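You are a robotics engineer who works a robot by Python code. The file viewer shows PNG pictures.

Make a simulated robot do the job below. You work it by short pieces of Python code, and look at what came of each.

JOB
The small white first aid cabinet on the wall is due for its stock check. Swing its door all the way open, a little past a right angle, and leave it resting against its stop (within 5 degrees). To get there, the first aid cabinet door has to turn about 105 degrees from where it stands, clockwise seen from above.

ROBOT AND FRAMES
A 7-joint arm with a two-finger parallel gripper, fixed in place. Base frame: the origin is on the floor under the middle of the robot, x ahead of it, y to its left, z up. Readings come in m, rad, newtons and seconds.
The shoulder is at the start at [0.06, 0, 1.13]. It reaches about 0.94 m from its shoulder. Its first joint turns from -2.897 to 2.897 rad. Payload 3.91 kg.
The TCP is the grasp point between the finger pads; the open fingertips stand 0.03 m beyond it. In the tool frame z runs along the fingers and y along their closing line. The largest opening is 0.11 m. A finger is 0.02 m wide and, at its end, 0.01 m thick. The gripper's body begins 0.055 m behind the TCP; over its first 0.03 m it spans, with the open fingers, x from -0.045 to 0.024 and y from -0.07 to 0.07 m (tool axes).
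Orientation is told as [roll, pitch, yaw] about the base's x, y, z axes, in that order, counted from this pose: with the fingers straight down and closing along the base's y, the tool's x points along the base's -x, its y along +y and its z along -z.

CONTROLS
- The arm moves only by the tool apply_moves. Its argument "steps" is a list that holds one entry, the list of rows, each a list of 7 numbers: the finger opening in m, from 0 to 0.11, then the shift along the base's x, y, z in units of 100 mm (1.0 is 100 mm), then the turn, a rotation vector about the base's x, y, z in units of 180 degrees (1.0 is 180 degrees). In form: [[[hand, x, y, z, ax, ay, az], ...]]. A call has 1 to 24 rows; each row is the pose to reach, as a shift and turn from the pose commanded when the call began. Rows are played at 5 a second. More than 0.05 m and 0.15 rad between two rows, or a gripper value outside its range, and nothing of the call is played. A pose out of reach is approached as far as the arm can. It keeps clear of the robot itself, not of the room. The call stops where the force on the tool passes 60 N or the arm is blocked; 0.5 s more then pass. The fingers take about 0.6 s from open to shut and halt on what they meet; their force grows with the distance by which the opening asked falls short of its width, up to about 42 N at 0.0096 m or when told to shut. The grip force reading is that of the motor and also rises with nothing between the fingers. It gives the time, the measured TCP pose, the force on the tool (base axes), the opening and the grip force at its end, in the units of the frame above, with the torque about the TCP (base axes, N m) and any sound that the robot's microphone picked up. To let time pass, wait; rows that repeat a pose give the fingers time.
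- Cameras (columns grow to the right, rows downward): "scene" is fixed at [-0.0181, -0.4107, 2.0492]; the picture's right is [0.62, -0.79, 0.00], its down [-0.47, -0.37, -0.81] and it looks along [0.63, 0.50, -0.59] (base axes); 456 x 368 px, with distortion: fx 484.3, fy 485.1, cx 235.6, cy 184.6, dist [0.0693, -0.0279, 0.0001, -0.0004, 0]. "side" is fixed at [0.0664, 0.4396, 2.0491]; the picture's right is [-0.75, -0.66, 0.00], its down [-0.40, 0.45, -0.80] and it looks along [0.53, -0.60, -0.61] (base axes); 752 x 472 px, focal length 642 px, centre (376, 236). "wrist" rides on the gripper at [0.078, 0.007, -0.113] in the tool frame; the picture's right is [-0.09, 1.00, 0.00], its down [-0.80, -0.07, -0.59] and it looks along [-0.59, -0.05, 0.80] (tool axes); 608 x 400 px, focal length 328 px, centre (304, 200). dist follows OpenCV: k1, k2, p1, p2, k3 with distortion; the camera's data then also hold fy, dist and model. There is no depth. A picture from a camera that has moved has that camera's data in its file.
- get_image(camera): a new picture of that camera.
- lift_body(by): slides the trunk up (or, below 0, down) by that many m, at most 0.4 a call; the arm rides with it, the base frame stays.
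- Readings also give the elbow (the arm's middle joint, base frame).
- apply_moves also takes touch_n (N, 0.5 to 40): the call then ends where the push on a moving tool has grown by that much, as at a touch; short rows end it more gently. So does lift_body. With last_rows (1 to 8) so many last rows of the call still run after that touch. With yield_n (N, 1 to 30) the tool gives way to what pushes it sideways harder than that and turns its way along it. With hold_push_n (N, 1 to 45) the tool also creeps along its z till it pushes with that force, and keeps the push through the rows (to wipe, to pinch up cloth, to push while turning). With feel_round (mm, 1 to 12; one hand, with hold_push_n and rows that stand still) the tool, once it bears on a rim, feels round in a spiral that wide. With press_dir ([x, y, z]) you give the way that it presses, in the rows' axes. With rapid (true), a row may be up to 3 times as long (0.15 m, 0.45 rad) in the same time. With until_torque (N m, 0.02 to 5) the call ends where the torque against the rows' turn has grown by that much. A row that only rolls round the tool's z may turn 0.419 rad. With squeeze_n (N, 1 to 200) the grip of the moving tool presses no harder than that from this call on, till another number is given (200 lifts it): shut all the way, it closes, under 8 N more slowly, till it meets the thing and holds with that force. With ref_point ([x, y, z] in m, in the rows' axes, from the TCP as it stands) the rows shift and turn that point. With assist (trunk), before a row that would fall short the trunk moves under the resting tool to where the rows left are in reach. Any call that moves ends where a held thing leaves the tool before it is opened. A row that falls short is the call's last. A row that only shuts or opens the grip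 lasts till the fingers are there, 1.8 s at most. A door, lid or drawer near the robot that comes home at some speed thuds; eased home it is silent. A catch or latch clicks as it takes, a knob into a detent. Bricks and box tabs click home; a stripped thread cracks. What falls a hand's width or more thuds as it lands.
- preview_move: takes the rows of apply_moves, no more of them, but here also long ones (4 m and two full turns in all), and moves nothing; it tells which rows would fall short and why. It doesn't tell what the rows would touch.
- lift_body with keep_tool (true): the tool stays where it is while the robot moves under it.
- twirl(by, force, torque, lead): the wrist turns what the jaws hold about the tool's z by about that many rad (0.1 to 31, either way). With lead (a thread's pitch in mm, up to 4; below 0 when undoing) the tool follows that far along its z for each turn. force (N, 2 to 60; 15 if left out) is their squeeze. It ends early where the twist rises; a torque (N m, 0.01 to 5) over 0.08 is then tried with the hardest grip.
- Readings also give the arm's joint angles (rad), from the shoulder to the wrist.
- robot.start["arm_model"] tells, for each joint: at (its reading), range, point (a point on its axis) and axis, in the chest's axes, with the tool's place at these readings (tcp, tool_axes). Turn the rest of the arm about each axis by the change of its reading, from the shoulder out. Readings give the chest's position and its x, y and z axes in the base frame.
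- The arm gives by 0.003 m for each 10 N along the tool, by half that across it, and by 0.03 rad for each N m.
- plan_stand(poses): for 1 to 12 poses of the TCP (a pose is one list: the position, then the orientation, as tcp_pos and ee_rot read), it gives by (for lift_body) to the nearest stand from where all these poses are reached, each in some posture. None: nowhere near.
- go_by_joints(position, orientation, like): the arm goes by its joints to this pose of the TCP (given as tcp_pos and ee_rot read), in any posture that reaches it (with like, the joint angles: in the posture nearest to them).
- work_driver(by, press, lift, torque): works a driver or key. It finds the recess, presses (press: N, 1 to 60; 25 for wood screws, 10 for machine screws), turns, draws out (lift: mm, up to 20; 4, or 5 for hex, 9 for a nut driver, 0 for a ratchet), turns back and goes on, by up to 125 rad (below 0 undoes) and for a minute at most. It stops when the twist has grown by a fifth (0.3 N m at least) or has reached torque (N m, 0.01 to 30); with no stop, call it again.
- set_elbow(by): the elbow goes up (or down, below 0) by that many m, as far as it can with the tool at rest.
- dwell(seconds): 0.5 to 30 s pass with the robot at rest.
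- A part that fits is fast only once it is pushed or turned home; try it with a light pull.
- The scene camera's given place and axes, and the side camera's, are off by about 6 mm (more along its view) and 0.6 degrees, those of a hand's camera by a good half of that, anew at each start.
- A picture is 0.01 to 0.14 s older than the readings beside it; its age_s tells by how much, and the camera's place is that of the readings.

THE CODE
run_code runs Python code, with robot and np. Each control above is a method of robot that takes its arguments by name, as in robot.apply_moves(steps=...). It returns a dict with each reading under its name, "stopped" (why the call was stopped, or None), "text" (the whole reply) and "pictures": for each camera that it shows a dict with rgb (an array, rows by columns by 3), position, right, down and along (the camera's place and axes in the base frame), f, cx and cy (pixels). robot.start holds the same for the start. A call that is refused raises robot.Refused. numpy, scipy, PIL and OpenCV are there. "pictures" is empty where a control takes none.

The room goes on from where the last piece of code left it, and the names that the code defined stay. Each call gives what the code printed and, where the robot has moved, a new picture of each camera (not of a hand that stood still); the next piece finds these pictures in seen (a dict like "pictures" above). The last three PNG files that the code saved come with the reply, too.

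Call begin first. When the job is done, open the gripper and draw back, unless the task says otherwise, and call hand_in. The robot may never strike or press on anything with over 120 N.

Request:
begin()

```text
The code runs in /workdir/runs/start0.
time: 0.0
tcp_pos: [0.452, -0.0184, 1.2334]
ee_rot: [0.0, -0.001, 0.0]
force: [-0.4, 0.3, -0.3]
moment: [-0.04, 0.0, 0.03]
width: 0.11
grasp_force: 0.1
joint angles: [-0.023, 0.026, -0.07, 1.852, 0.002, 1.264, -0.047]
elbow: [0.1079, -0.0018, 1.5107]
trunk travel left (down, up): [-0.575, 0.035]
chest position: [-0.0005, 0.0003, 1.1303]
chest axes: [[1.0, 0.0, 0.0], [0.0, 1.0, -0.0001], [0.0, 0.0001, 1.0]]
at 0 s; pictures: scene, wrist, side
```

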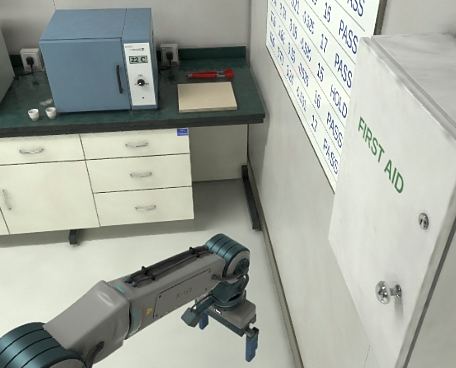

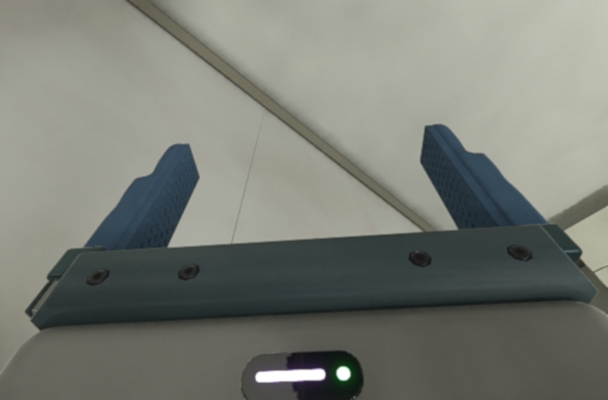

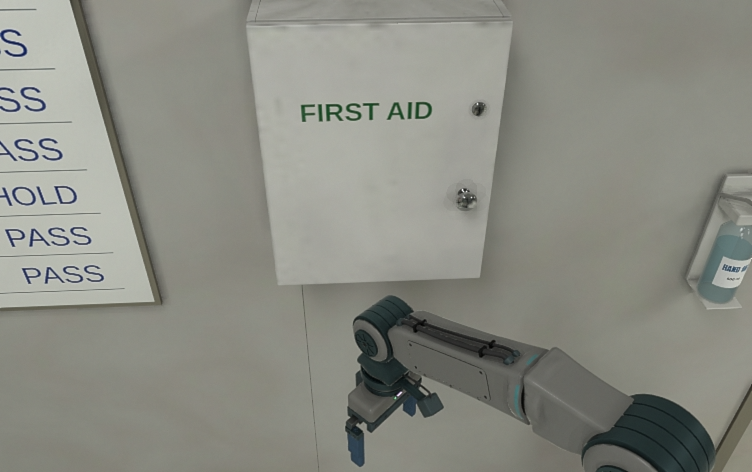

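```python
import cv2
from PIL import Image
print(robot.start.keys())
for k,v in robot.start['pictures'].items():
    print(k,{a:b for a,b in v.items() if a!='rgb'})
print(robot.start['arm_model'])
P0=robot.start['pictures']
def zoom(p,x0,y0,x1,y1,s,name):
    im=Image.fromarray(p['rgb']).crop((x0,y0,x1,y1)).resize(((x1-x0)*s,(y1-y0)*s),Image.BICUBIC)
    im.save(name)
zoom(P0['scene'],306,18,456,368,3,'a.png')
zoom(P0['side'],230,0,530,300,3,'b.png')
zoom(P0['side'],430,80,520,230,7,'c.png')
```

```text
dict_keys(['stopped', 'text', 'time', 'tcp_pos', 'ee_rot', 'force', 'moment', 'width', 'grasp_force', 'joint angles', 'elbow', 'trunk travel left (down, up)', 'chest position', 'chest axes', 'pictures', 'arm_model'])
scene {'position': array([-0.0181, -0.4107,  2.0492]), 'right': array([ 0.6167, -0.7872,  0.    ]), 'down': array([-0.4668, -0.3657, -0.8052]), 'along': array([ 0.6338,  0.4965, -0.593 ]), 'f': 484.3, 'cx': 235.6, 'cy': 184.6, 'fy': 485.1, 'dist': array([ 0.0693, -0.0279,  0.0001, -0.0004,  0.    ]), 'model': 'radial', 'age_s': 0.043}
wrist {'position': array([ 0.3746, -0.0095,  1.3471]), 'right': array([ 8.810e-02,  9.961e-01, -7.000e-04]), 'down': array([ 0.8011, -0.0705,  0.5943]), 'along': array([ 0.592 , -0.0529, -0.8042]), 'f': 328.4, 'cx': 304.0, 'cy': 200.0, 'age_s': 0.039}
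side {'position': array([0.0664, 0.4396, 2.0491]), 'right': array([-0.7482, -0.6635,  0.    ]), 'down': array([-0.4016,  0.4528, -0.796 ]), 'along': array([ 0.5282, -0.5956, -0.6052]), 'f': 642.5, 'cx': 376.0, 'cy': 236.0, 'age_s': 0.021}
{'at': [-0.02234, 0.0267, -0.06894, 1.85145, 0.00192, 1.26344, -0.0473], 'range': [[-2.86234, 2.86234], [-1.46608, 2.05949], [-2.56563, 2.56563], [0.03491, 2.56563], [-2.86234, 2.86234], [-2.00713, 2.00713], [-3.00197, 3.00197]], 'point': [[0.06, -0.0001, -0.1599], [0.06, -0.0001, 0.0001], [0.063, 0.0, 0.114], [0.1079, -0.0016, 0.3789], [0.2259, -0.0072, 0.3811], [0.4525, -0.0179, 0.3091], [0.4525, -0.0179, 0.2391]], 'axis': [[0.0, 0.0001, -1.0], [-0.0223, 0.9998, 0.0001], [0.0267, 0.0005, 0.9996], [0.0467, 0.9989, -0.0018], [0.9521, -0.045, -0.3026], [0.0472, 0.9989, 0.0], [0.0, 0.0, -1.0]], 'slides': [False, False, False, False, False, False, False], 'tcp': [0.4525, -0.0179, 0.1041], 'tool_axes': [[-1.0, -0.0001, 0.0], [-0.0001, 1.0, 0.0], [0.0, 0.0, -1.0]]}
at 0 s; pictures: a.png, b.png, c.png
```

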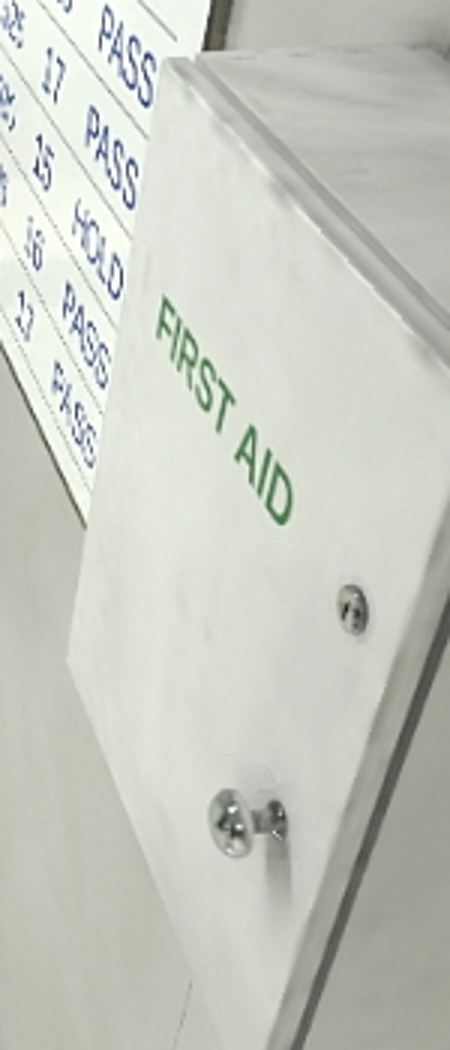

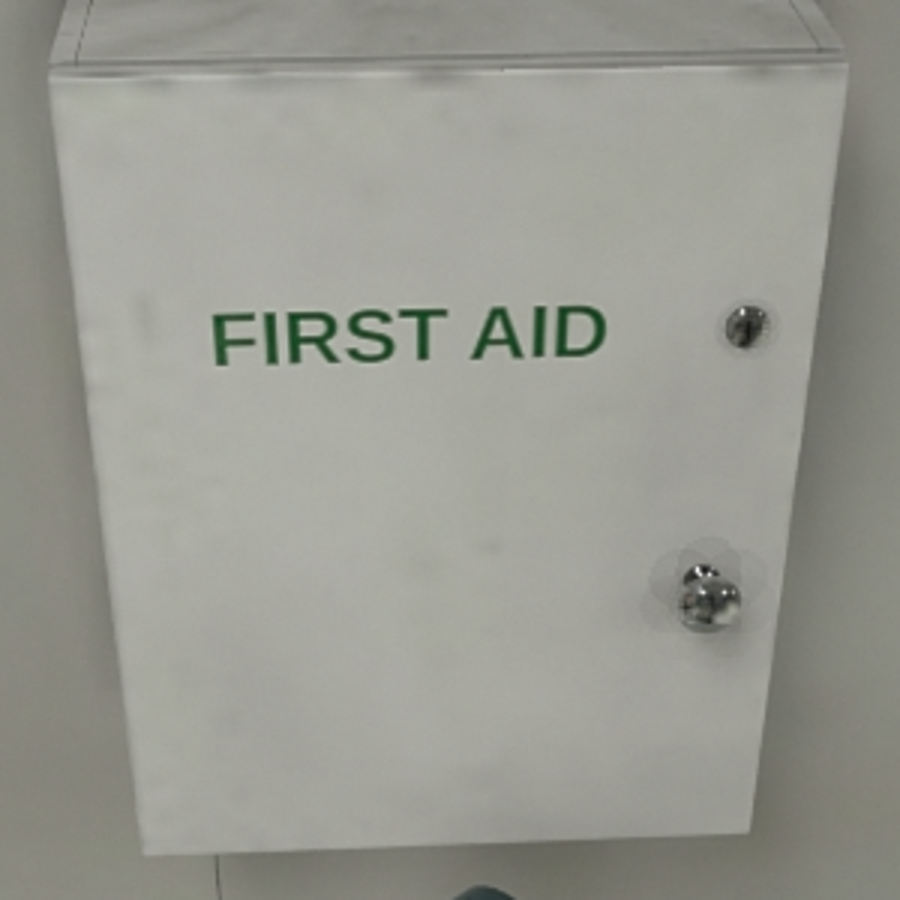

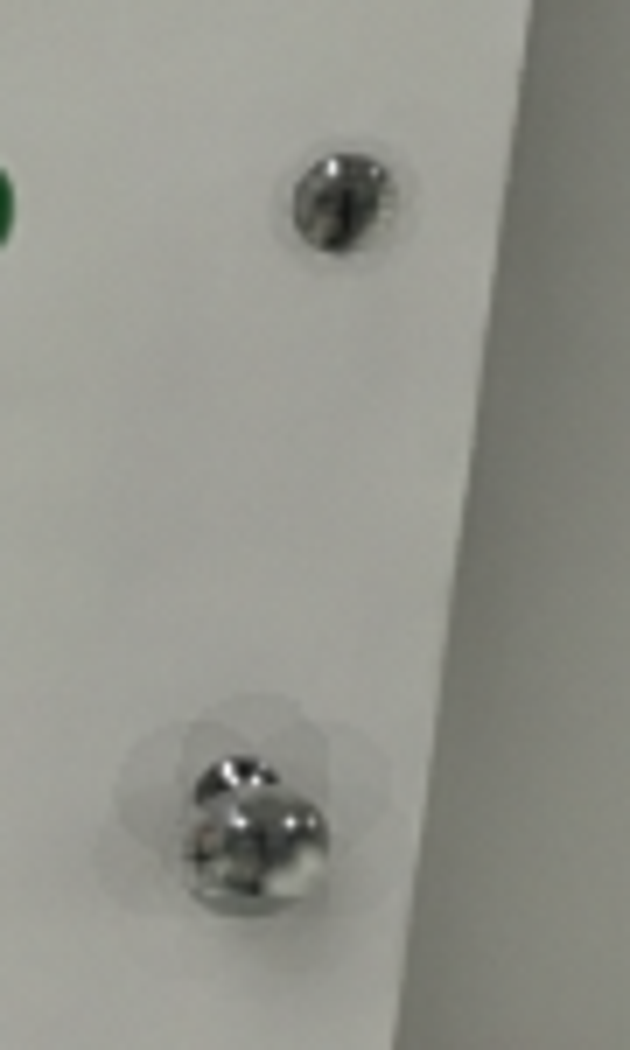

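```python
def ray(p,u,v):
    if 'dist' in p:
        K=np.array([[p['f'],0,p['cx']],[0,p['fy'],p['cy']],[0,0,1]])
        x,y=cv2.undistortPoints(np.array([[[u,v]]],float),K,np.array(p['dist']))[0,0]
    else:
        x,y=(u-p['cx'])/p['f'],(v-p['cy'])/p['f']
    d=p['along']+x*p['right']+y*p['down']
    return np.array(p['position']),d/np.linalg.norm(d)
def tri(rs):
    A=np.zeros((3,3));b=np.zeros(3)
    for o,d in rs:
        M=np.eye(3)-np.outer(d,d);A+=M;b+=M@o
    X=np.linalg.solve(A,b)
    return X,[float(np.linalg.norm(np.cross(X-o,d))) for o,d in rs]
def proj(p,X):
    d=np.array(X)-p['position'];x=d@p['right']/(d@p['along']);y=d@p['down']/(d@p['along'])
    if 'dist' in p:
        k=p['dist'];r2=x*x+y*y;s=1+k[0]*r2+k[1]*r2*r2
        return np.array([p['cx']+p['f']*x*s,p['cy']+p['fy']*y*s])
    return np.array([p['cx']+p['f']*x,p['cy']+p['f']*y])
sc=lambda x,y:ray(P0['scene'],306+x/3,18+y/3)
sd=lambda x,y:ray(P0['side'],230+x/3,y/3)
pts={'TL':((163,60),(49,74)),'BL':((66,659),(143,855)),'knob':((230,823),(710,604)),'lock':((352,609),(746,326)),'F':((163,296),(212,315)),'D':((288,520),(603,352)),'base':((277,819),(703,580))}
W={}
for k,(a,b) in pts.items():
    W[k],e=tri([sc(*a),sd(*b)]);print(k,W[k].round(4),np.round(e,4))
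def onz(r,z):
    o,d=r;return o+d*(z-o[2])/d[2]
print('TR',onz(sd(848,67),W['TL'][2]),'BR',onz(sd(749,832),W['BL'][2]))
```

```text
TL [ 0.7512 -0.076   1.7588] [0.0005 0.0005]
BL [ 0.7503 -0.0743  1.3035] [0.001 0.001]
knob [ 0.5123 -0.2787  1.4819] [0.0018 0.0018]
lock [ 0.5235 -0.3027  1.6281] [0.0015 0.0015]
F [ 0.7051 -0.1189  1.6435] [0.0002 0.0002]
D [ 0.5739 -0.2527  1.6198] [0.002 0.002]
base [ 0.5292 -0.2959  1.4814] [0.0014 0.0014]
TR [ 0.49499177 -0.31705087  1.758753  ] BR [ 0.49988108 -0.32540953  1.30353262]
at 0 s; pictures: none, as the robot has not moved
```

```python
from scipy.spatial.transform import Rotation as Rot
R0=np.diag([-1.,1,-1])
def Rof(e): return Rot.from_euler('xyz',e).as_matrix()@R0
def eof(R): return Rot.from_matrix(R@R0.T).as_euler('xyz')
def toolR(yaw,elev=0,roll=0):
    # z at heading yaw, elevation elev; roll 0: camera below
    y,e=np.radians(yaw),np.radians(elev)
    z=np.array([np.cos(y)*np.cos(e),np.sin(y)*np.cos(e),np.sin(e)])
    ty=np.array([-np.sin(y),np.cos(y),0]);tx=np.cross(ty,z)
    return np.c_[tx,ty,z]@Rot.from_euler('z',roll,degrees=True).as_matrix()
last=robot.start
def show(r):
    for k in ['stopped','time','tcp_pos','ee_rot','force','moment','width','grasp_force','joint angles','elbow','chest position']:
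        print(k,r.get(k),end=' | ')
    print()
def rows_to(poses,w,p0=None,Rs=None,dp=0.03,da=0.12):
    p0=np.array(last['tcp_pos']) if p0 is None else p0
    Rs=Rof(last['ee_rot']) if Rs is None else Rs
    rows=[];pp,Rp=p0,Rs
    for p,R in poses:
        p=np.array(p);rv=Rot.from_matrix(R@Rp.T).as_rotvec()
        n=max(1,int(np.ceil(max(np.linalg.norm(p-pp)/dp,np.linalg.norm(rv)/da))))
        for i in range(1,n+1):
            pi=pp+(p-pp)*i/n;Ri=Rot.from_rotvec(rv*i/n).as_matrix()@Rp
            rows.append([float(w)]+list(map(float,(pi-p0)*10))+list(map(float,Rot.from_matrix(Ri@Rs.T).as_rotvec()/np.pi)))
        pp,Rp=p,R
    return rows
AM=robot.start['arm_model']
def fk(q,chest=(0,0,1.13)):
    T=np.eye(4);pts=[]
    for i in range(7):
        a=np.array(AM['axis'][i]);a=a/np.linalg.norm(a);p=np.array(AM['point'][i])
        pts.append((T@np.r_[p,1])[:3]+chest)
        R=Rot.from_rotvec(a*(q[i]-AM['at'][i])).as_matrix()
        M=np.eye(4);M[:3,:3]=R;M[:3,3]=p-R@p;T=T@M
    return (T@np.r_[AM['tcp'],1])[:3]+chest,T[:3,:3]@np.array(AM['tool_axes']).T,np.array(pts)
n0=np.array([-0.70,0.714,0]);n0/=np.linalg.norm(n0)
for roll in (90,-90):
    R=toolR(-45.6,0,roll);print(R.round(2))
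    rows=rows_to([(W['knob']+0.11*n0,R)],0.11,da=0.14)
    print(len(rows));print(robot.preview_move(steps=[rows])['text'])
```

```text
[[ 0.71  0.    0.7 ]
 [ 0.7   0.   -0.71]
 [-0.    1.    0.  ]]
19
every row is in reach
[[-0.71  0.    0.7 ]
 [-0.7   0.   -0.71]
 [-0.   -1.    0.  ]]
13
every row is in reach
at 0 s; pictures: scene, wrist, side
```

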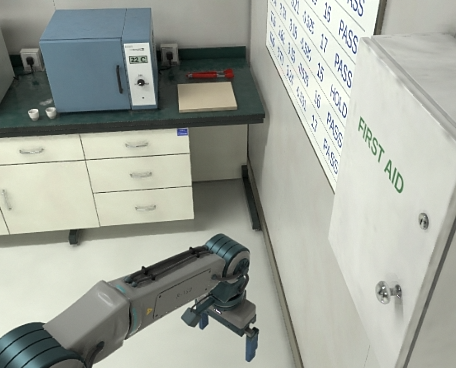

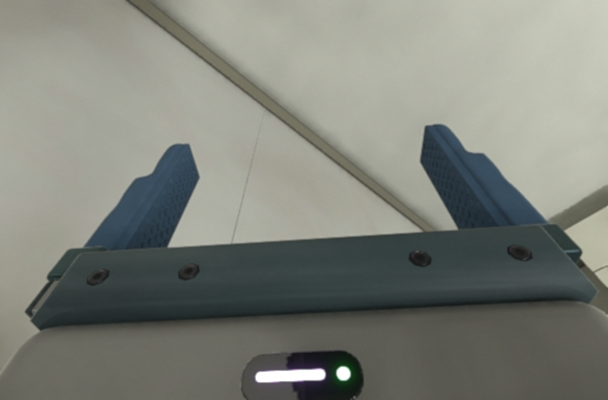

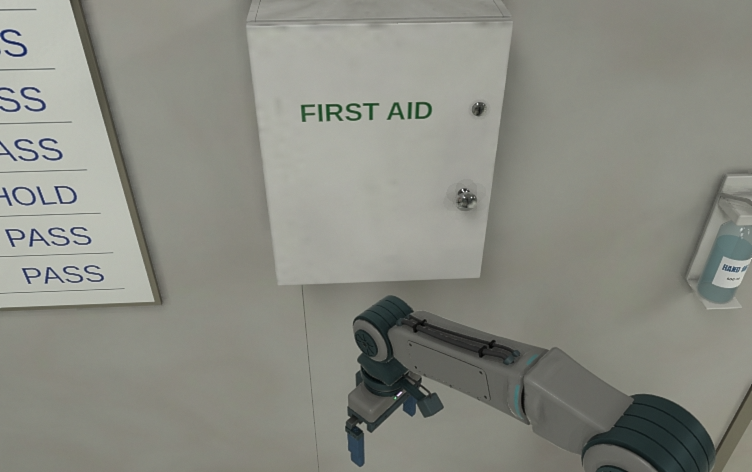

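```python
Rg=toolR(-45.6,0,-90)
rows=rows_to([(W['knob']+0.11*n0,Rg)],0.11,da=0.10)
last=robot.apply_moves(steps=[rows]);print(last['text'])
```

```text
time: 4.0
tcp_pos: [0.4363, -0.1999, 1.4832]
ee_rot: [-1.566, 0.0, 0.77]
force: [-0.3, -0.6, 0.5]
moment: [0.01, -0.02, -0.02]
width: 0.11
grasp_force: 0.1
joint angles: [0.133, -0.4, -0.059, 2.108, -1.782, 0.627, 0.23]
elbow: [-0.0537, 0.0139, 1.4927]
joints allow a turn about the tool's z of: [2.793, -3.142]
trunk travel left (down, up): [-0.575, 0.035]
chest position: [-0.0006, -0.0, 1.1303]
chest axes: [[1.0, 0.0, 0.0001], [0.0, 1.0, 0.0002], [-0.0001, -0.0002, 1.0]]
at 4 s; pictures: scene, wrist, side
```

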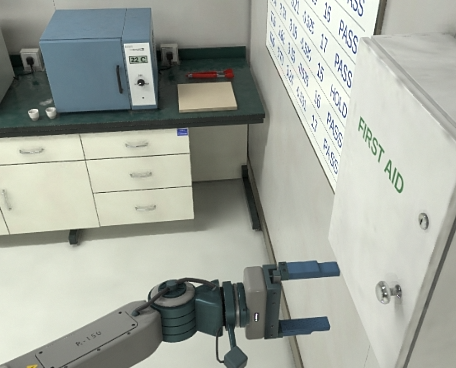

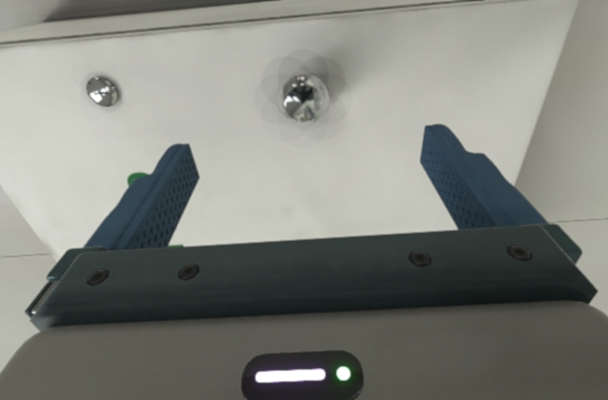

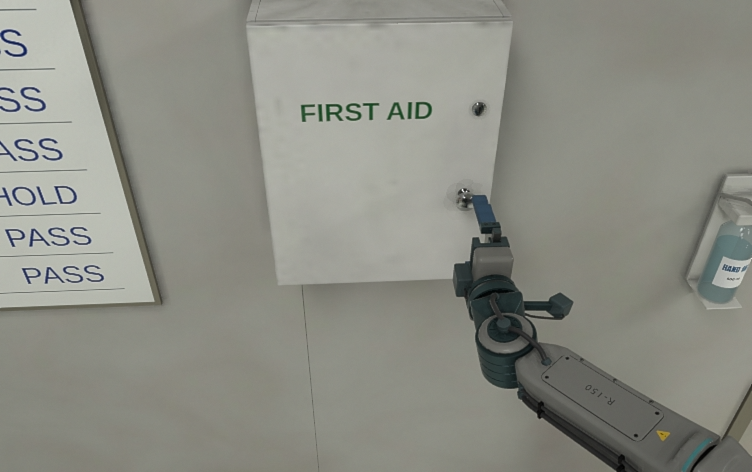

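```python
P1=dict(seen)
for k in W: print(k,proj(P1['wrist'],W[k]).round(1))
zoom(P1['wrist'],250,40,370,150,7,'a.png')
zoom(P1['scene'],260,240,420,350,6,'b.png')
zoom(P1['side'],430,160,540,300,6,'c.png')
T=np.array(last['tcp_pos']);R=Rof(last['ee_rot'])
for c in ['scene','side','wrist']:
    for s in (-1,1):
        print(c,s,[proj(P1[c],T+R@np.array([x,s*y,0.03])).round(1) for x in (0.01,-0.01) for y in (0.055,0.065)])
for k,uv in {'knob':(302,98),'lock':(103,90)}.items():
    a,b=pts[k]
    print(k,tri([ray(P1['wrist'],*uv),sc(*a),sd(*b)]),tri([ray(P1['wrist'],*uv),sc(*a)]),tri([ray(P1['wrist'],*uv),sd(*b)]))
```

```text
TL [119.7 340.3]
BL [466.4 323.3]
knob [305.8  98.2]
lock [110.8  92.4]
F [189.7 307.8]
D [154.8 172.3]
base [306.1  87.1]
scene -1 [array([338.2, 273.9]), array([339.1, 268.9]), array([334.3, 263.7]), array([335.2, 258.7])]
scene 1 [array([329.2, 323.7]), array([328.5, 327.8]), array([325.9, 313.2]), array([325.2, 317.3])]
side -1 [array([486.3, 200.8]), array([487. , 194.9]), array([472.2, 201.1]), array([472.9, 195.2])]
side 1 [array([478.8, 261. ]), array([478.2, 266.1]), array([465.7, 261.4]), array([465.2, 266.4])]
wrist -1 [array([189.3, 145.4]), array([169.1, 147.1]), array([200.7, 180.1]), array([181.8, 181.5])]
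wrist 1 [array([421. , 126.7]), array([442.9, 125. ]), array([416.1, 164. ]), array([436.4, 162.5])]
knob (array([ 0.51133518, -0.27837151,  1.48341904]), [0.0010375697063799993, 0.002227914794156215, 0.0018368988957315644]) (array([ 0.50888739, -0.27835217,  1.48382219]), [0.0010542898982811438, 0.0010542898982812549]) (array([ 0.51297932, -0.27873023,  1.48403986]), [0.0007518833522568608, 0.0007518833522567335])
lock (array([ 0.52104427, -0.30238881,  1.63029695]), [0.0019993523779662853, 0.0018617515748335488, 0.0026643262804543996]) (array([ 0.51847498, -0.30292036,  1.63055809]), [0.0006658711971843856, 0.0006658711971843112]) (array([ 0.52179747, -0.30210036,  1.63131753]), [0.0020884188671235126, 0.002088418867123348])
at 4 s; pictures: a.png, b.png, c.png
```

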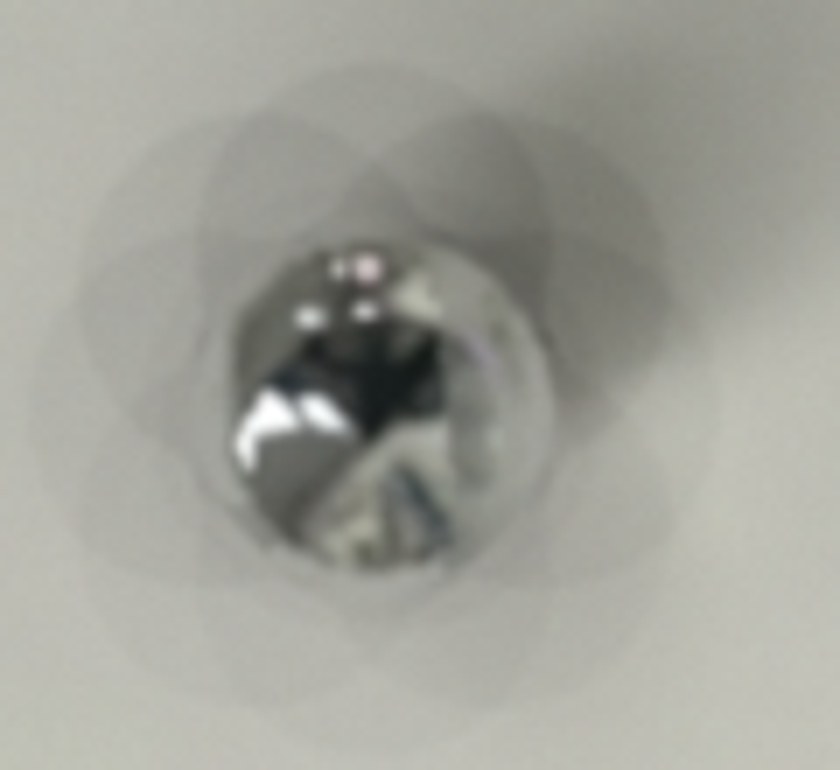

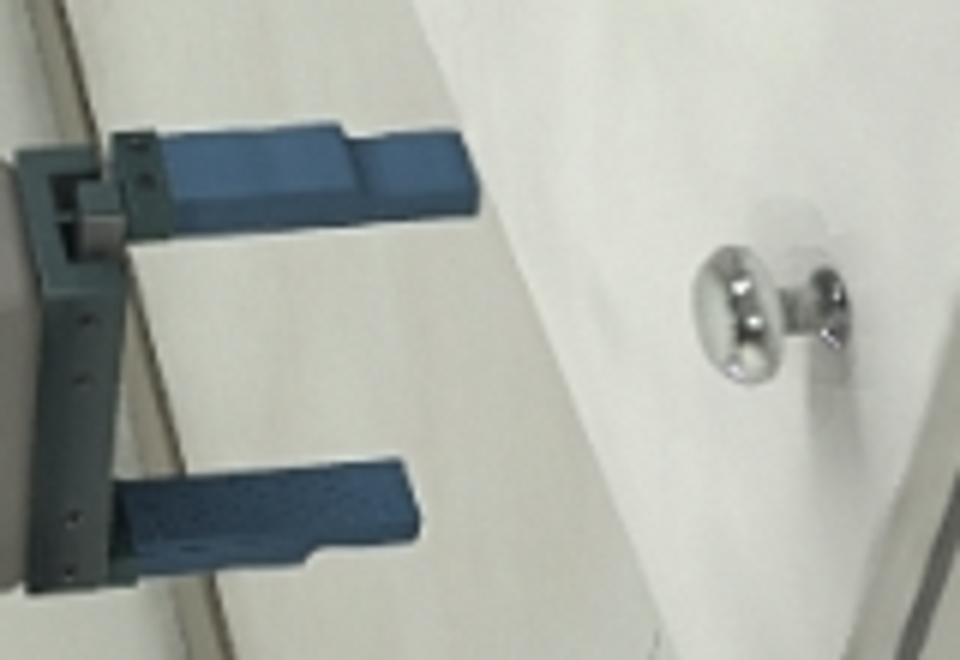

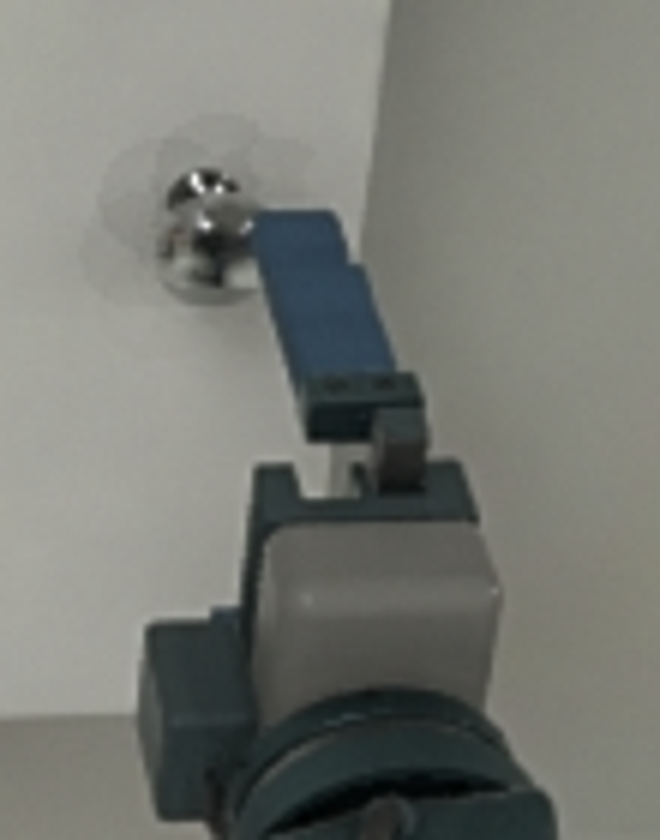

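```python
K=np.array([0.5113,-0.2784,1.483])
rows=rows_to([(K+0.05*n0,Rg)],0.06,dp=0.02)
last=robot.apply_moves(steps=[rows]);show(last)
rows=rows_to([(K+0.013*n0,Rg)],0.06,dp=0.005)
last=robot.apply_moves(steps=[rows],touch_n=4);show(last)
zoom(last['pictures']['scene'],300,240,440,340,6,'b.png')
```

```text
stopped None | time 5.1 | tcp_pos [0.4761, -0.2412, 1.4822] | ee_rot [-1.577, 0.004, 0.779] | force [-0.5, -0.1, -0.2] | moment [-0.03, -0.02, 0.02] | width 0.06 | grasp_force 0.1 | joint angles [0.147, -0.269, -0.152, 2.014, -1.93, 0.534, 0.36] | elbow [-0.0051, 0.006, 1.5084] | chest position [-0.0006, 0.0003, 1.1303] | 
stopped None | time 7.2 | tcp_pos [0.5016, -0.2692, 1.483] | ee_rot [-1.572, -0.005, 0.775] | force [-0.6, -0.6, 0.0] | moment [-0.02, -0.01, -0.03] | width 0.06 | grasp_force 0.0 | joint angles [0.157, -0.176, -0.201, 1.929, -1.972, 0.483, 0.414] | elbow [0.0299, -0.0029, 1.5129] | chest position [-0.0007, 0.0002, 1.1303] | 
Traceback (most recent call last):
  File "code6", line 7, in <module>
    zoom(last['pictures']['scene'],300,240,440,340,6,'b.png')
         ~~~~~~~~~~~~~~~~^^^^^^^^^
KeyError: 'scene'
at 7 s; pictures: scene, wrist, side
```

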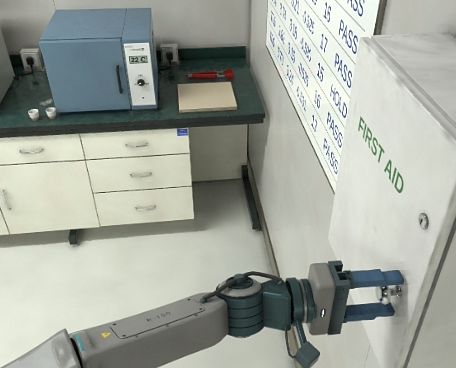

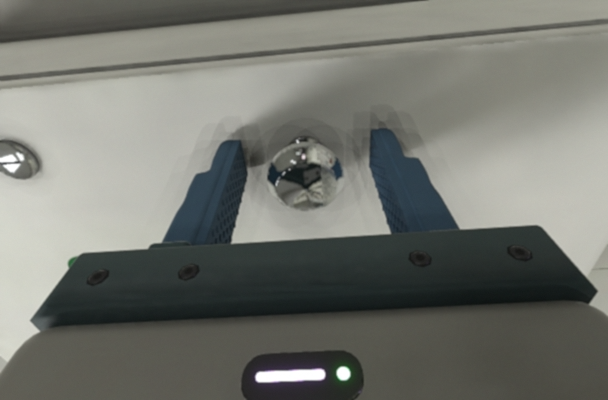

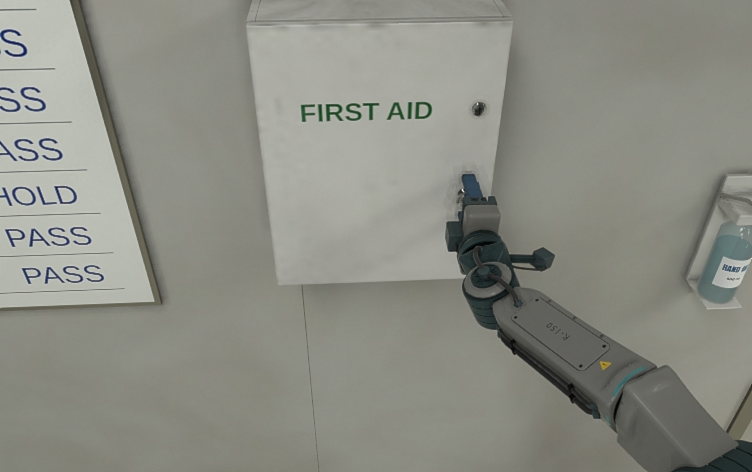

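```python
P2=dict(seen)
print(proj(P2['wrist'],K))
a,b=pts['knob']
print(tri([ray(P2['wrist'],305.5,175),ray(P1['wrist'],303,98),sc(*a),sd(*b)]))
last=robot.apply_moves(steps=[[[0.0,0,0,0,0,0,0]]*5]);print(last['text'])
```

```text
[304.56232135 174.94594366]
(array([ 0.51167118, -0.27848055,  1.48286765]), [0.0002591374997951773, 0.0009202177472874011, 0.002063740318189109, 0.0017665348937431933])
time: 8.5
tcp_pos: [0.5012, -0.2703, 1.4834]
ee_rot: [-1.572, -0.003, 0.773]
force: [0.7, 0.1, 3.7]
mean force: [0.42, 0.32, 2.38]
moment: [0.1, 0.14, 0.0]
width: 0.0334
grasp_force: 42.5
joint angles: [0.157, -0.176, -0.201, 1.929, -1.972, 0.482, 0.412]
elbow: [0.0299, -0.0029, 1.5129]
joints allow a turn about the tool's z of: [2.618, -3.491]
trunk travel left (down, up): [-0.575, 0.035]
chest position: [-0.0006, 0.0004, 1.1303]
chest axes: [[1.0, 0.0, 0.0001], [0.0, 1.0, -0.0002], [-0.0001, 0.0002, 1.0]]
at 9 s; pictures: scene, wrist, side
```

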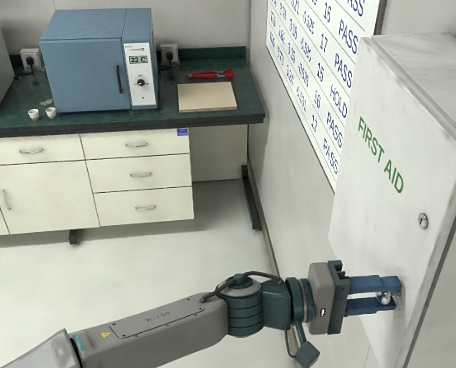

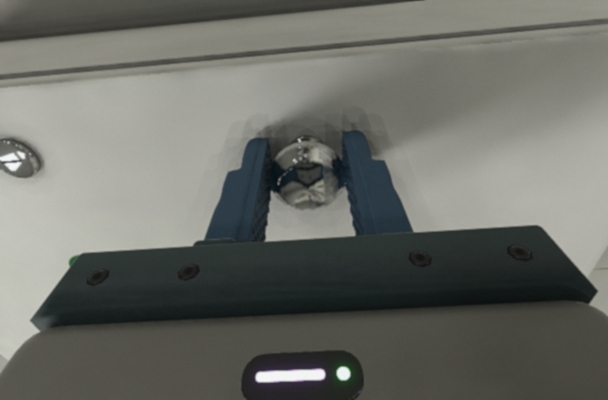

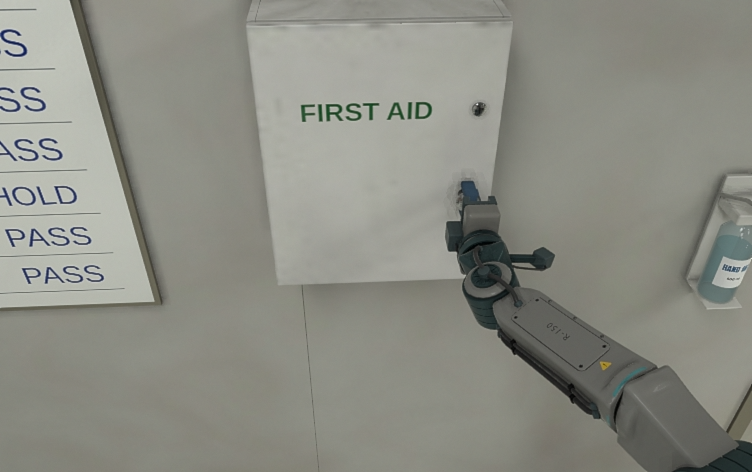

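```python
H=np.array([0.753,-0.078,1.483])
def Rz(d): return Rot.from_euler('z',d,degrees=True).as_matrix()
def arc(dth,n,w=0.0,frac=1.0,H_=None):
    H_=H if H_ is None else H_
    T=np.array(last['tcp_pos']);R=Rof(last['ee_rot']);k=T+R[:,2]*0.013
    rows=[]
    for i in range(1,n+1):
        a=-dth*i/n
        ki=H_+Rz(a)@(k-H_);Ri=Rz(a*frac)@R
        Ti=ki-Ri[:,2]*0.013
        rows.append([w]+list(map(float,(Ti-T)*10))+[0,0,a*frac/180])
    return rows
log=[(last['tcp_pos'],last['ee_rot'],last['force'])]
last=robot.apply_moves(steps=[arc(4,14)],touch_n=18);print(last['text'])
log.append((last['tcp_pos'],last['ee_rot'],last['force']))
```

```text
time: 11.7
tcp_pos: [0.4891, -0.252, 1.4834]
ee_rot: [-1.572, -0.003, 0.705]
force: [0.0, -1.7, 4.3]
moment: [0.05, 0.12, -0.01]
width: 0.0334
grasp_force: 41.8
joint angles: [0.145, -0.206, -0.141, 1.955, -1.866, 0.611, 0.321]
elbow: [0.0185, 0.0019, 1.5105]
joints allow a turn about the tool's z of: [2.618, -3.316]
trunk travel left (down, up): [-0.575, 0.035]
chest position: [-0.0007, 0.0001, 1.1303]
chest axes: [[1.0, -0.0001, 0.0001], [0.0001, 1.0, 0.0001], [-0.0001, -0.0001, 1.0]]
at 12 s; pictures: scene, wrist, side
```

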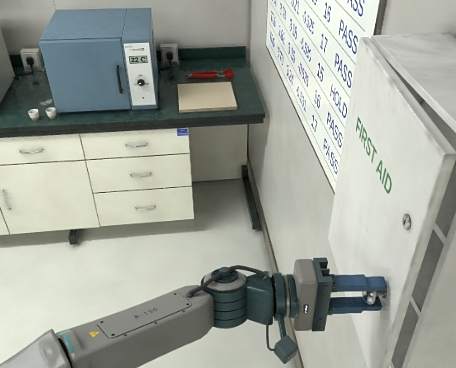

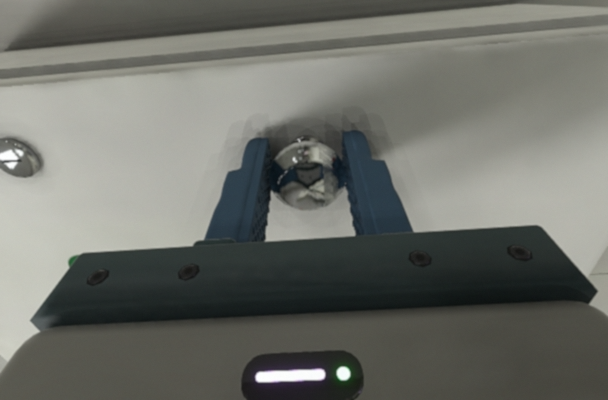

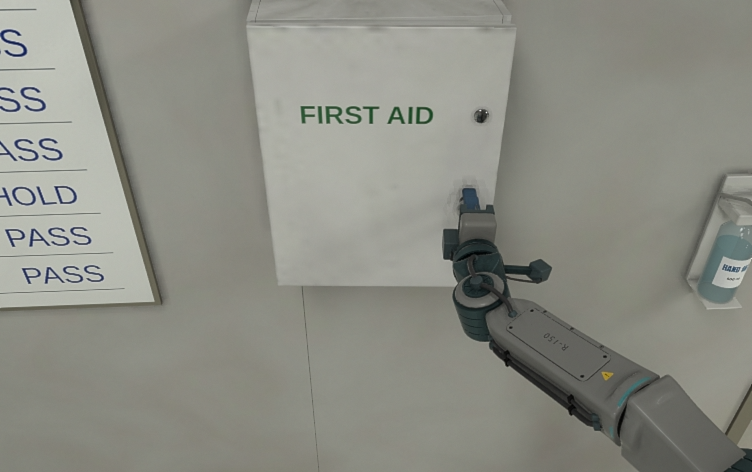

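```python
for i in range(2):
    last=robot.apply_moves(steps=[arc(10,12,frac=0.7)],touch_n=12);show(last)
    log.append((last['tcp_pos'],last['ee_rot'],last['force']))
    if last['stopped'] or np.linalg.norm(last['force'])>12: break
```

```text
stopped None | time 14.6 | tcp_pos [0.4607, -0.2061, 1.4832] | ee_rot [-1.573, 0.0, 0.575] | force [-2.6, -0.8, 4.5] | moment [-0.09, -0.1, -0.1] | width 0.0334 | grasp_force 42.2 | joint angles [0.106, -0.255, -0.005, 2.0, -1.716, 0.899, 0.225] | elbow [0.0025, 0.0033, 1.5056] | chest position [0.0006, -0.0002, 1.1308] | 
stopped None | time 17.5 | tcp_pos [0.4422, -0.1535, 1.4836] | ee_rot [-1.572, 0.0, 0.454] | force [-4.0, -2.3, 4.0] | moment [0.04, 0.08, -0.28] | width 0.0334 | grasp_force 41.3 | joint angles [0.065, -0.25, 0.134, 1.995, -1.611, 1.183, 0.19] | elbow [0.004, 0.0092, 1.5076] | chest position [0.0004, -0.0003, 1.1308] |
at 18 s; pictures: scene, wrist, side
```

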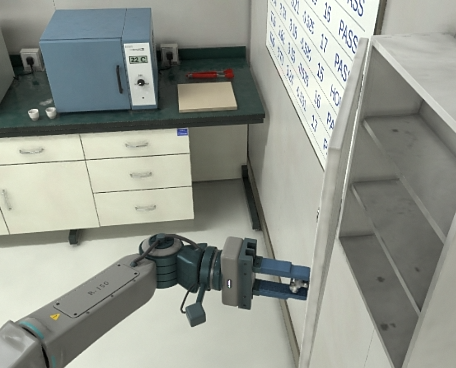

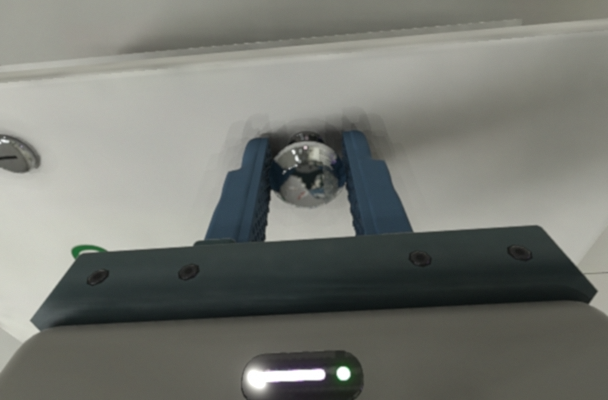

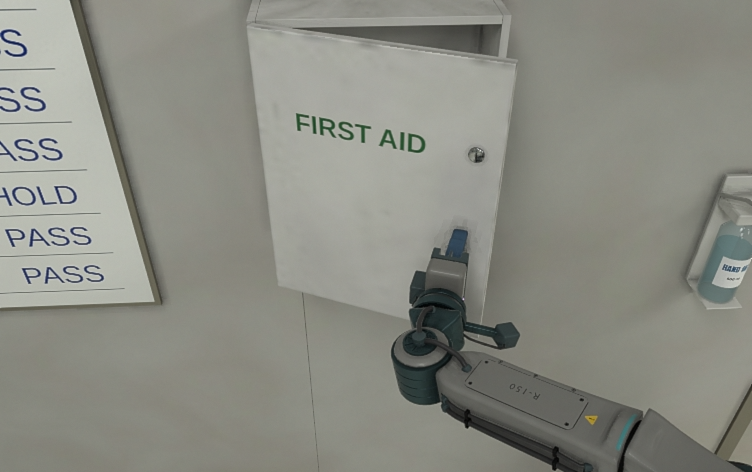

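```python
H=np.array([0.751,-0.075,1.483])
print(robot.preview_move(steps=[arc(36,18,frac=0.5)])['text'])
for i in range(3):
    last=robot.apply_moves(steps=[arc(10,12,frac=0.5)],touch_n=12);show(last)
    log.append((last['tcp_pos'],last['ee_rot'],last['force']))
    if last['stopped'] or np.linalg.norm(last['force'])>12: break
```

```text
every row is in reach
stopped None | time 20.3 | tcp_pos [0.4331, -0.098, 1.4838] | ee_rot [-1.572, 0.0, 0.365] | force [-2.6, -0.5, 2.9] | moment [0.07, 0.07, -0.27] | width 0.0334 | grasp_force 41.4 | joint angles [0.019, -0.206, 0.267, 1.951, -1.541, 1.44, 0.183] | elbow [0.0177, 0.0126, 1.5091] | chest position [0.0006, -0.0001, 1.1308] | 
stopped None | time 23.2 | tcp_pos [0.4313, -0.0414, 1.4833] | ee_rot [-1.572, 0.001, 0.279] | force [-3.2, -0.3, 2.2] | moment [-0.07, 0.29, -0.29] | width 0.0334 | grasp_force 41.7 | joint angles [-0.033, -0.105, 0.386, 1.855, -1.508, 1.698, 0.188] | elbow [0.0542, 0.0168, 1.5145] | chest position [0.0005, 0.0, 1.1308] | 
stopped None | time 26.1 | tcp_pos [0.4405, 0.0125, 1.4838] | ee_rot [-1.572, 0.0, 0.192] | force [-4.1, 0.0, 3.1] | moment [0.07, 0.1, -0.24] | width 0.0334 | grasp_force 42.2 | joint angles [-0.106, 0.045, 0.471, 1.709, -1.522, 1.951, 0.192] | elbow [0.1077, 0.0218, 1.5085] | chest position [0.0003, 0.0, 1.1308] |
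at 26 s; pictures: scene, wrist, side
```

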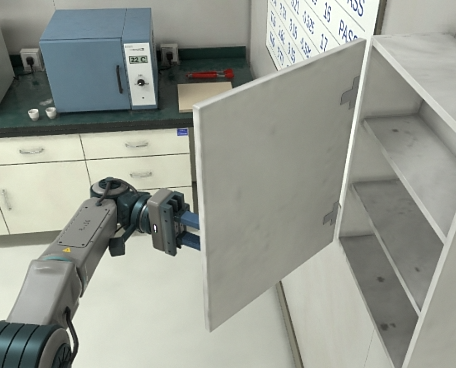

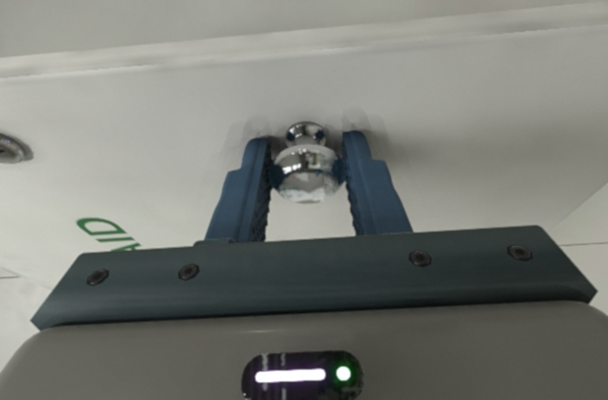

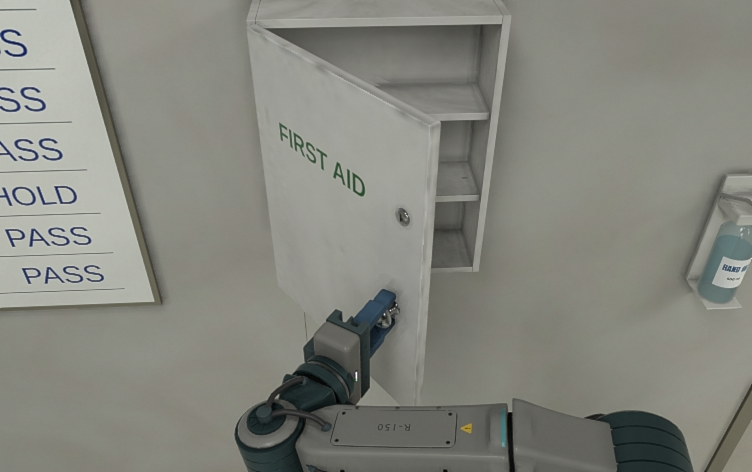

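```python
last=robot.apply_moves(steps=[[[w,0,0,0,0,0,0] for w in (0.034,0.04,0.05,0.065,0.065,0.065)]]);show(last)
rows=rows_to([((0.425,0.028,1.484),toolR(-73,0,-90)),((0.39,0.05,1.484),toolR(-62,0,-90))],0.065,dp=0.008,da=0.04)
print(len(rows),robot.preview_move(steps=[rows])['text'])
last=robot.apply_moves(steps=[rows],touch_n=5);show(last)
```

```text
stopped None | time 29.2 | tcp_pos [0.4418, 0.0139, 1.4848] | ee_rot [-1.572, 0.0, 0.192] | force [0.4, -0.8, 0.7] | moment [0.02, 0.04, -0.05] | width 0.0647 | grasp_force 0.0 | joint angles [-0.106, 0.045, 0.471, 1.707, -1.522, 1.955, 0.192] | elbow [0.1077, 0.0218, 1.5085] | chest position [-0.0005, 0.0003, 1.1297] | 
9 every row is in reach
stopped None | time 32.3 | tcp_pos [0.3922, 0.0481, 1.4818] | ee_rot [-1.573, -0.002, 0.496] | force [-0.6, 0.6, 0.8] | moment [0.01, 0.0, -0.04] | width 0.0647 | grasp_force 0.0 | joint angles [-0.175, -0.187, 0.51, 1.922, -1.449, 1.733, 0.192] | elbow [0.0187, 0.0131, 1.512] | chest position [-0.0003, 0.0004, 1.1297] |
at 32 s; pictures: scene, wrist, side
```

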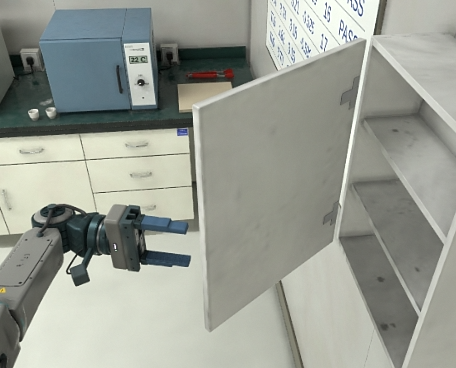

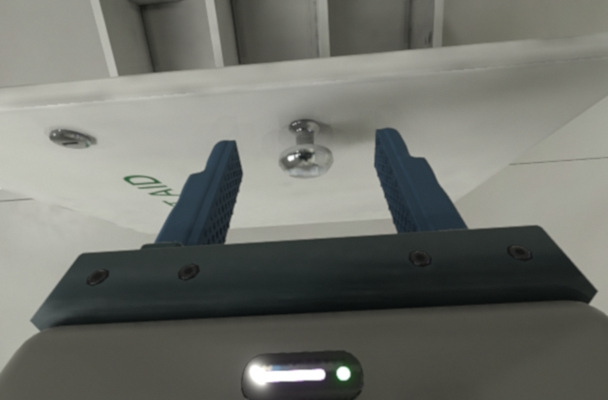

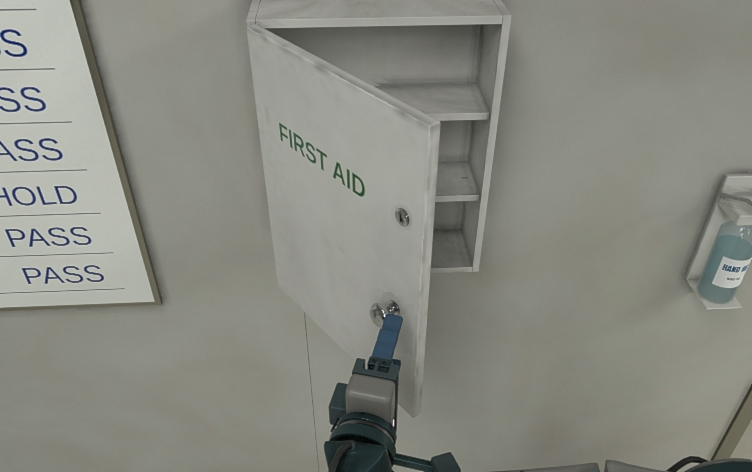

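```python
P3=dict(seen)
zoom(P3['scene'],180,90,230,130,14,'a.png')
zoom(P3['side'],410,105,460,145,14,'b.png')
for nm,a,b in [('top front',(192.5,104),(429,126)),('top inner',(198,109),(440,123)),('bot inner',(210,332),(420,413))]:
    print(nm,tri([ray(P3['scene'],*a),ray(P3['side'],*b)]))
path=[((0.345,0.03,1.46),toolR(-45,-12,-90)),((0.335,-0.03,1.43),toolR(-20,-22,-90)),((0.34,-0.085,1.42),toolR(0,-22,-90))]
rows=rows_to(path,0.065,dp=0.015,da=0.07)
print(len(rows),robot.preview_move(steps=[rows])['text'])
```

```text
top front (array([ 0.39882207, -0.01261383,  1.75758703]), [0.00021056143159284437, 0.0002105614315922367])
top inner (array([ 0.39509867, -0.02570145,  1.75655695]), [0.0006723031403432076, 0.000672303140343167])
bot inner (array([ 0.39636365, -0.02798826,  1.30113931]), [0.0021677295836438847, 0.0021677295836440833])
18 every row is in reach
at 32 s; pictures: scene, wrist, side, a.png, b.png
```

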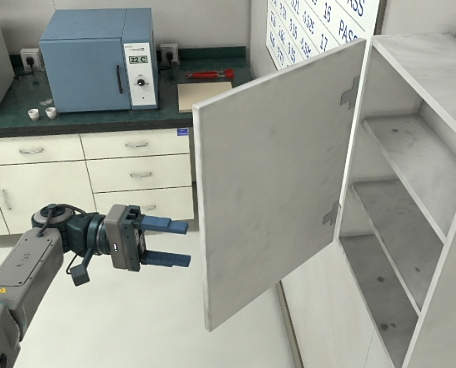

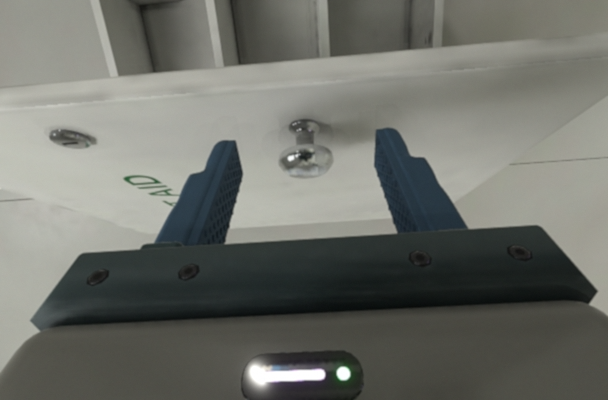

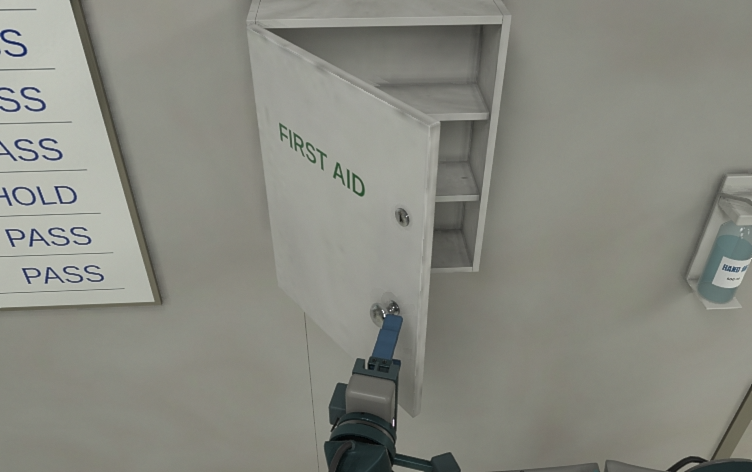

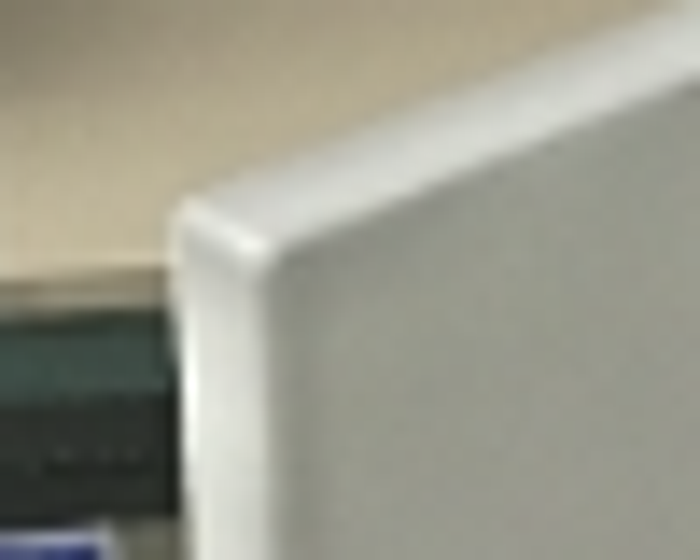

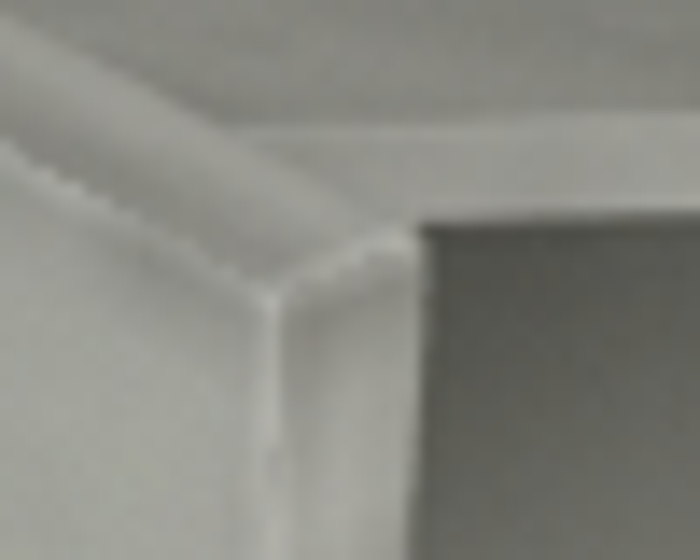

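```python
path=[((0.345,0.03,1.46),toolR(-45,-12,-90)),((0.33,-0.03,1.43),toolR(-20,-22,-90)),((0.34,-0.085,1.42),toolR(0,-22,-90))]
rows=rows_to(path,0.01,dp=0.012,da=0.06)
print(len(rows))
last=robot.apply_moves(steps=[rows]);show(last)
```

```text
20
stopped None | time 37.1 | tcp_pos [0.3402, -0.0844, 1.4196] | ee_rot [-1.179, -0.003, 1.576] | force [-0.1, 0.8, 0.4] | moment [-0.02, 0.03, 0.0] | width 0.0095 | grasp_force 0.0 | joint angles [-0.927, -1.054, -0.375, 2.232, -1.058, 0.944, -0.84] | elbow [-0.1184, -0.2576, 1.3472] | chest position [-0.0004, -0.0002, 1.1298] |
at 37 s; pictures: scene, wrist, side
```

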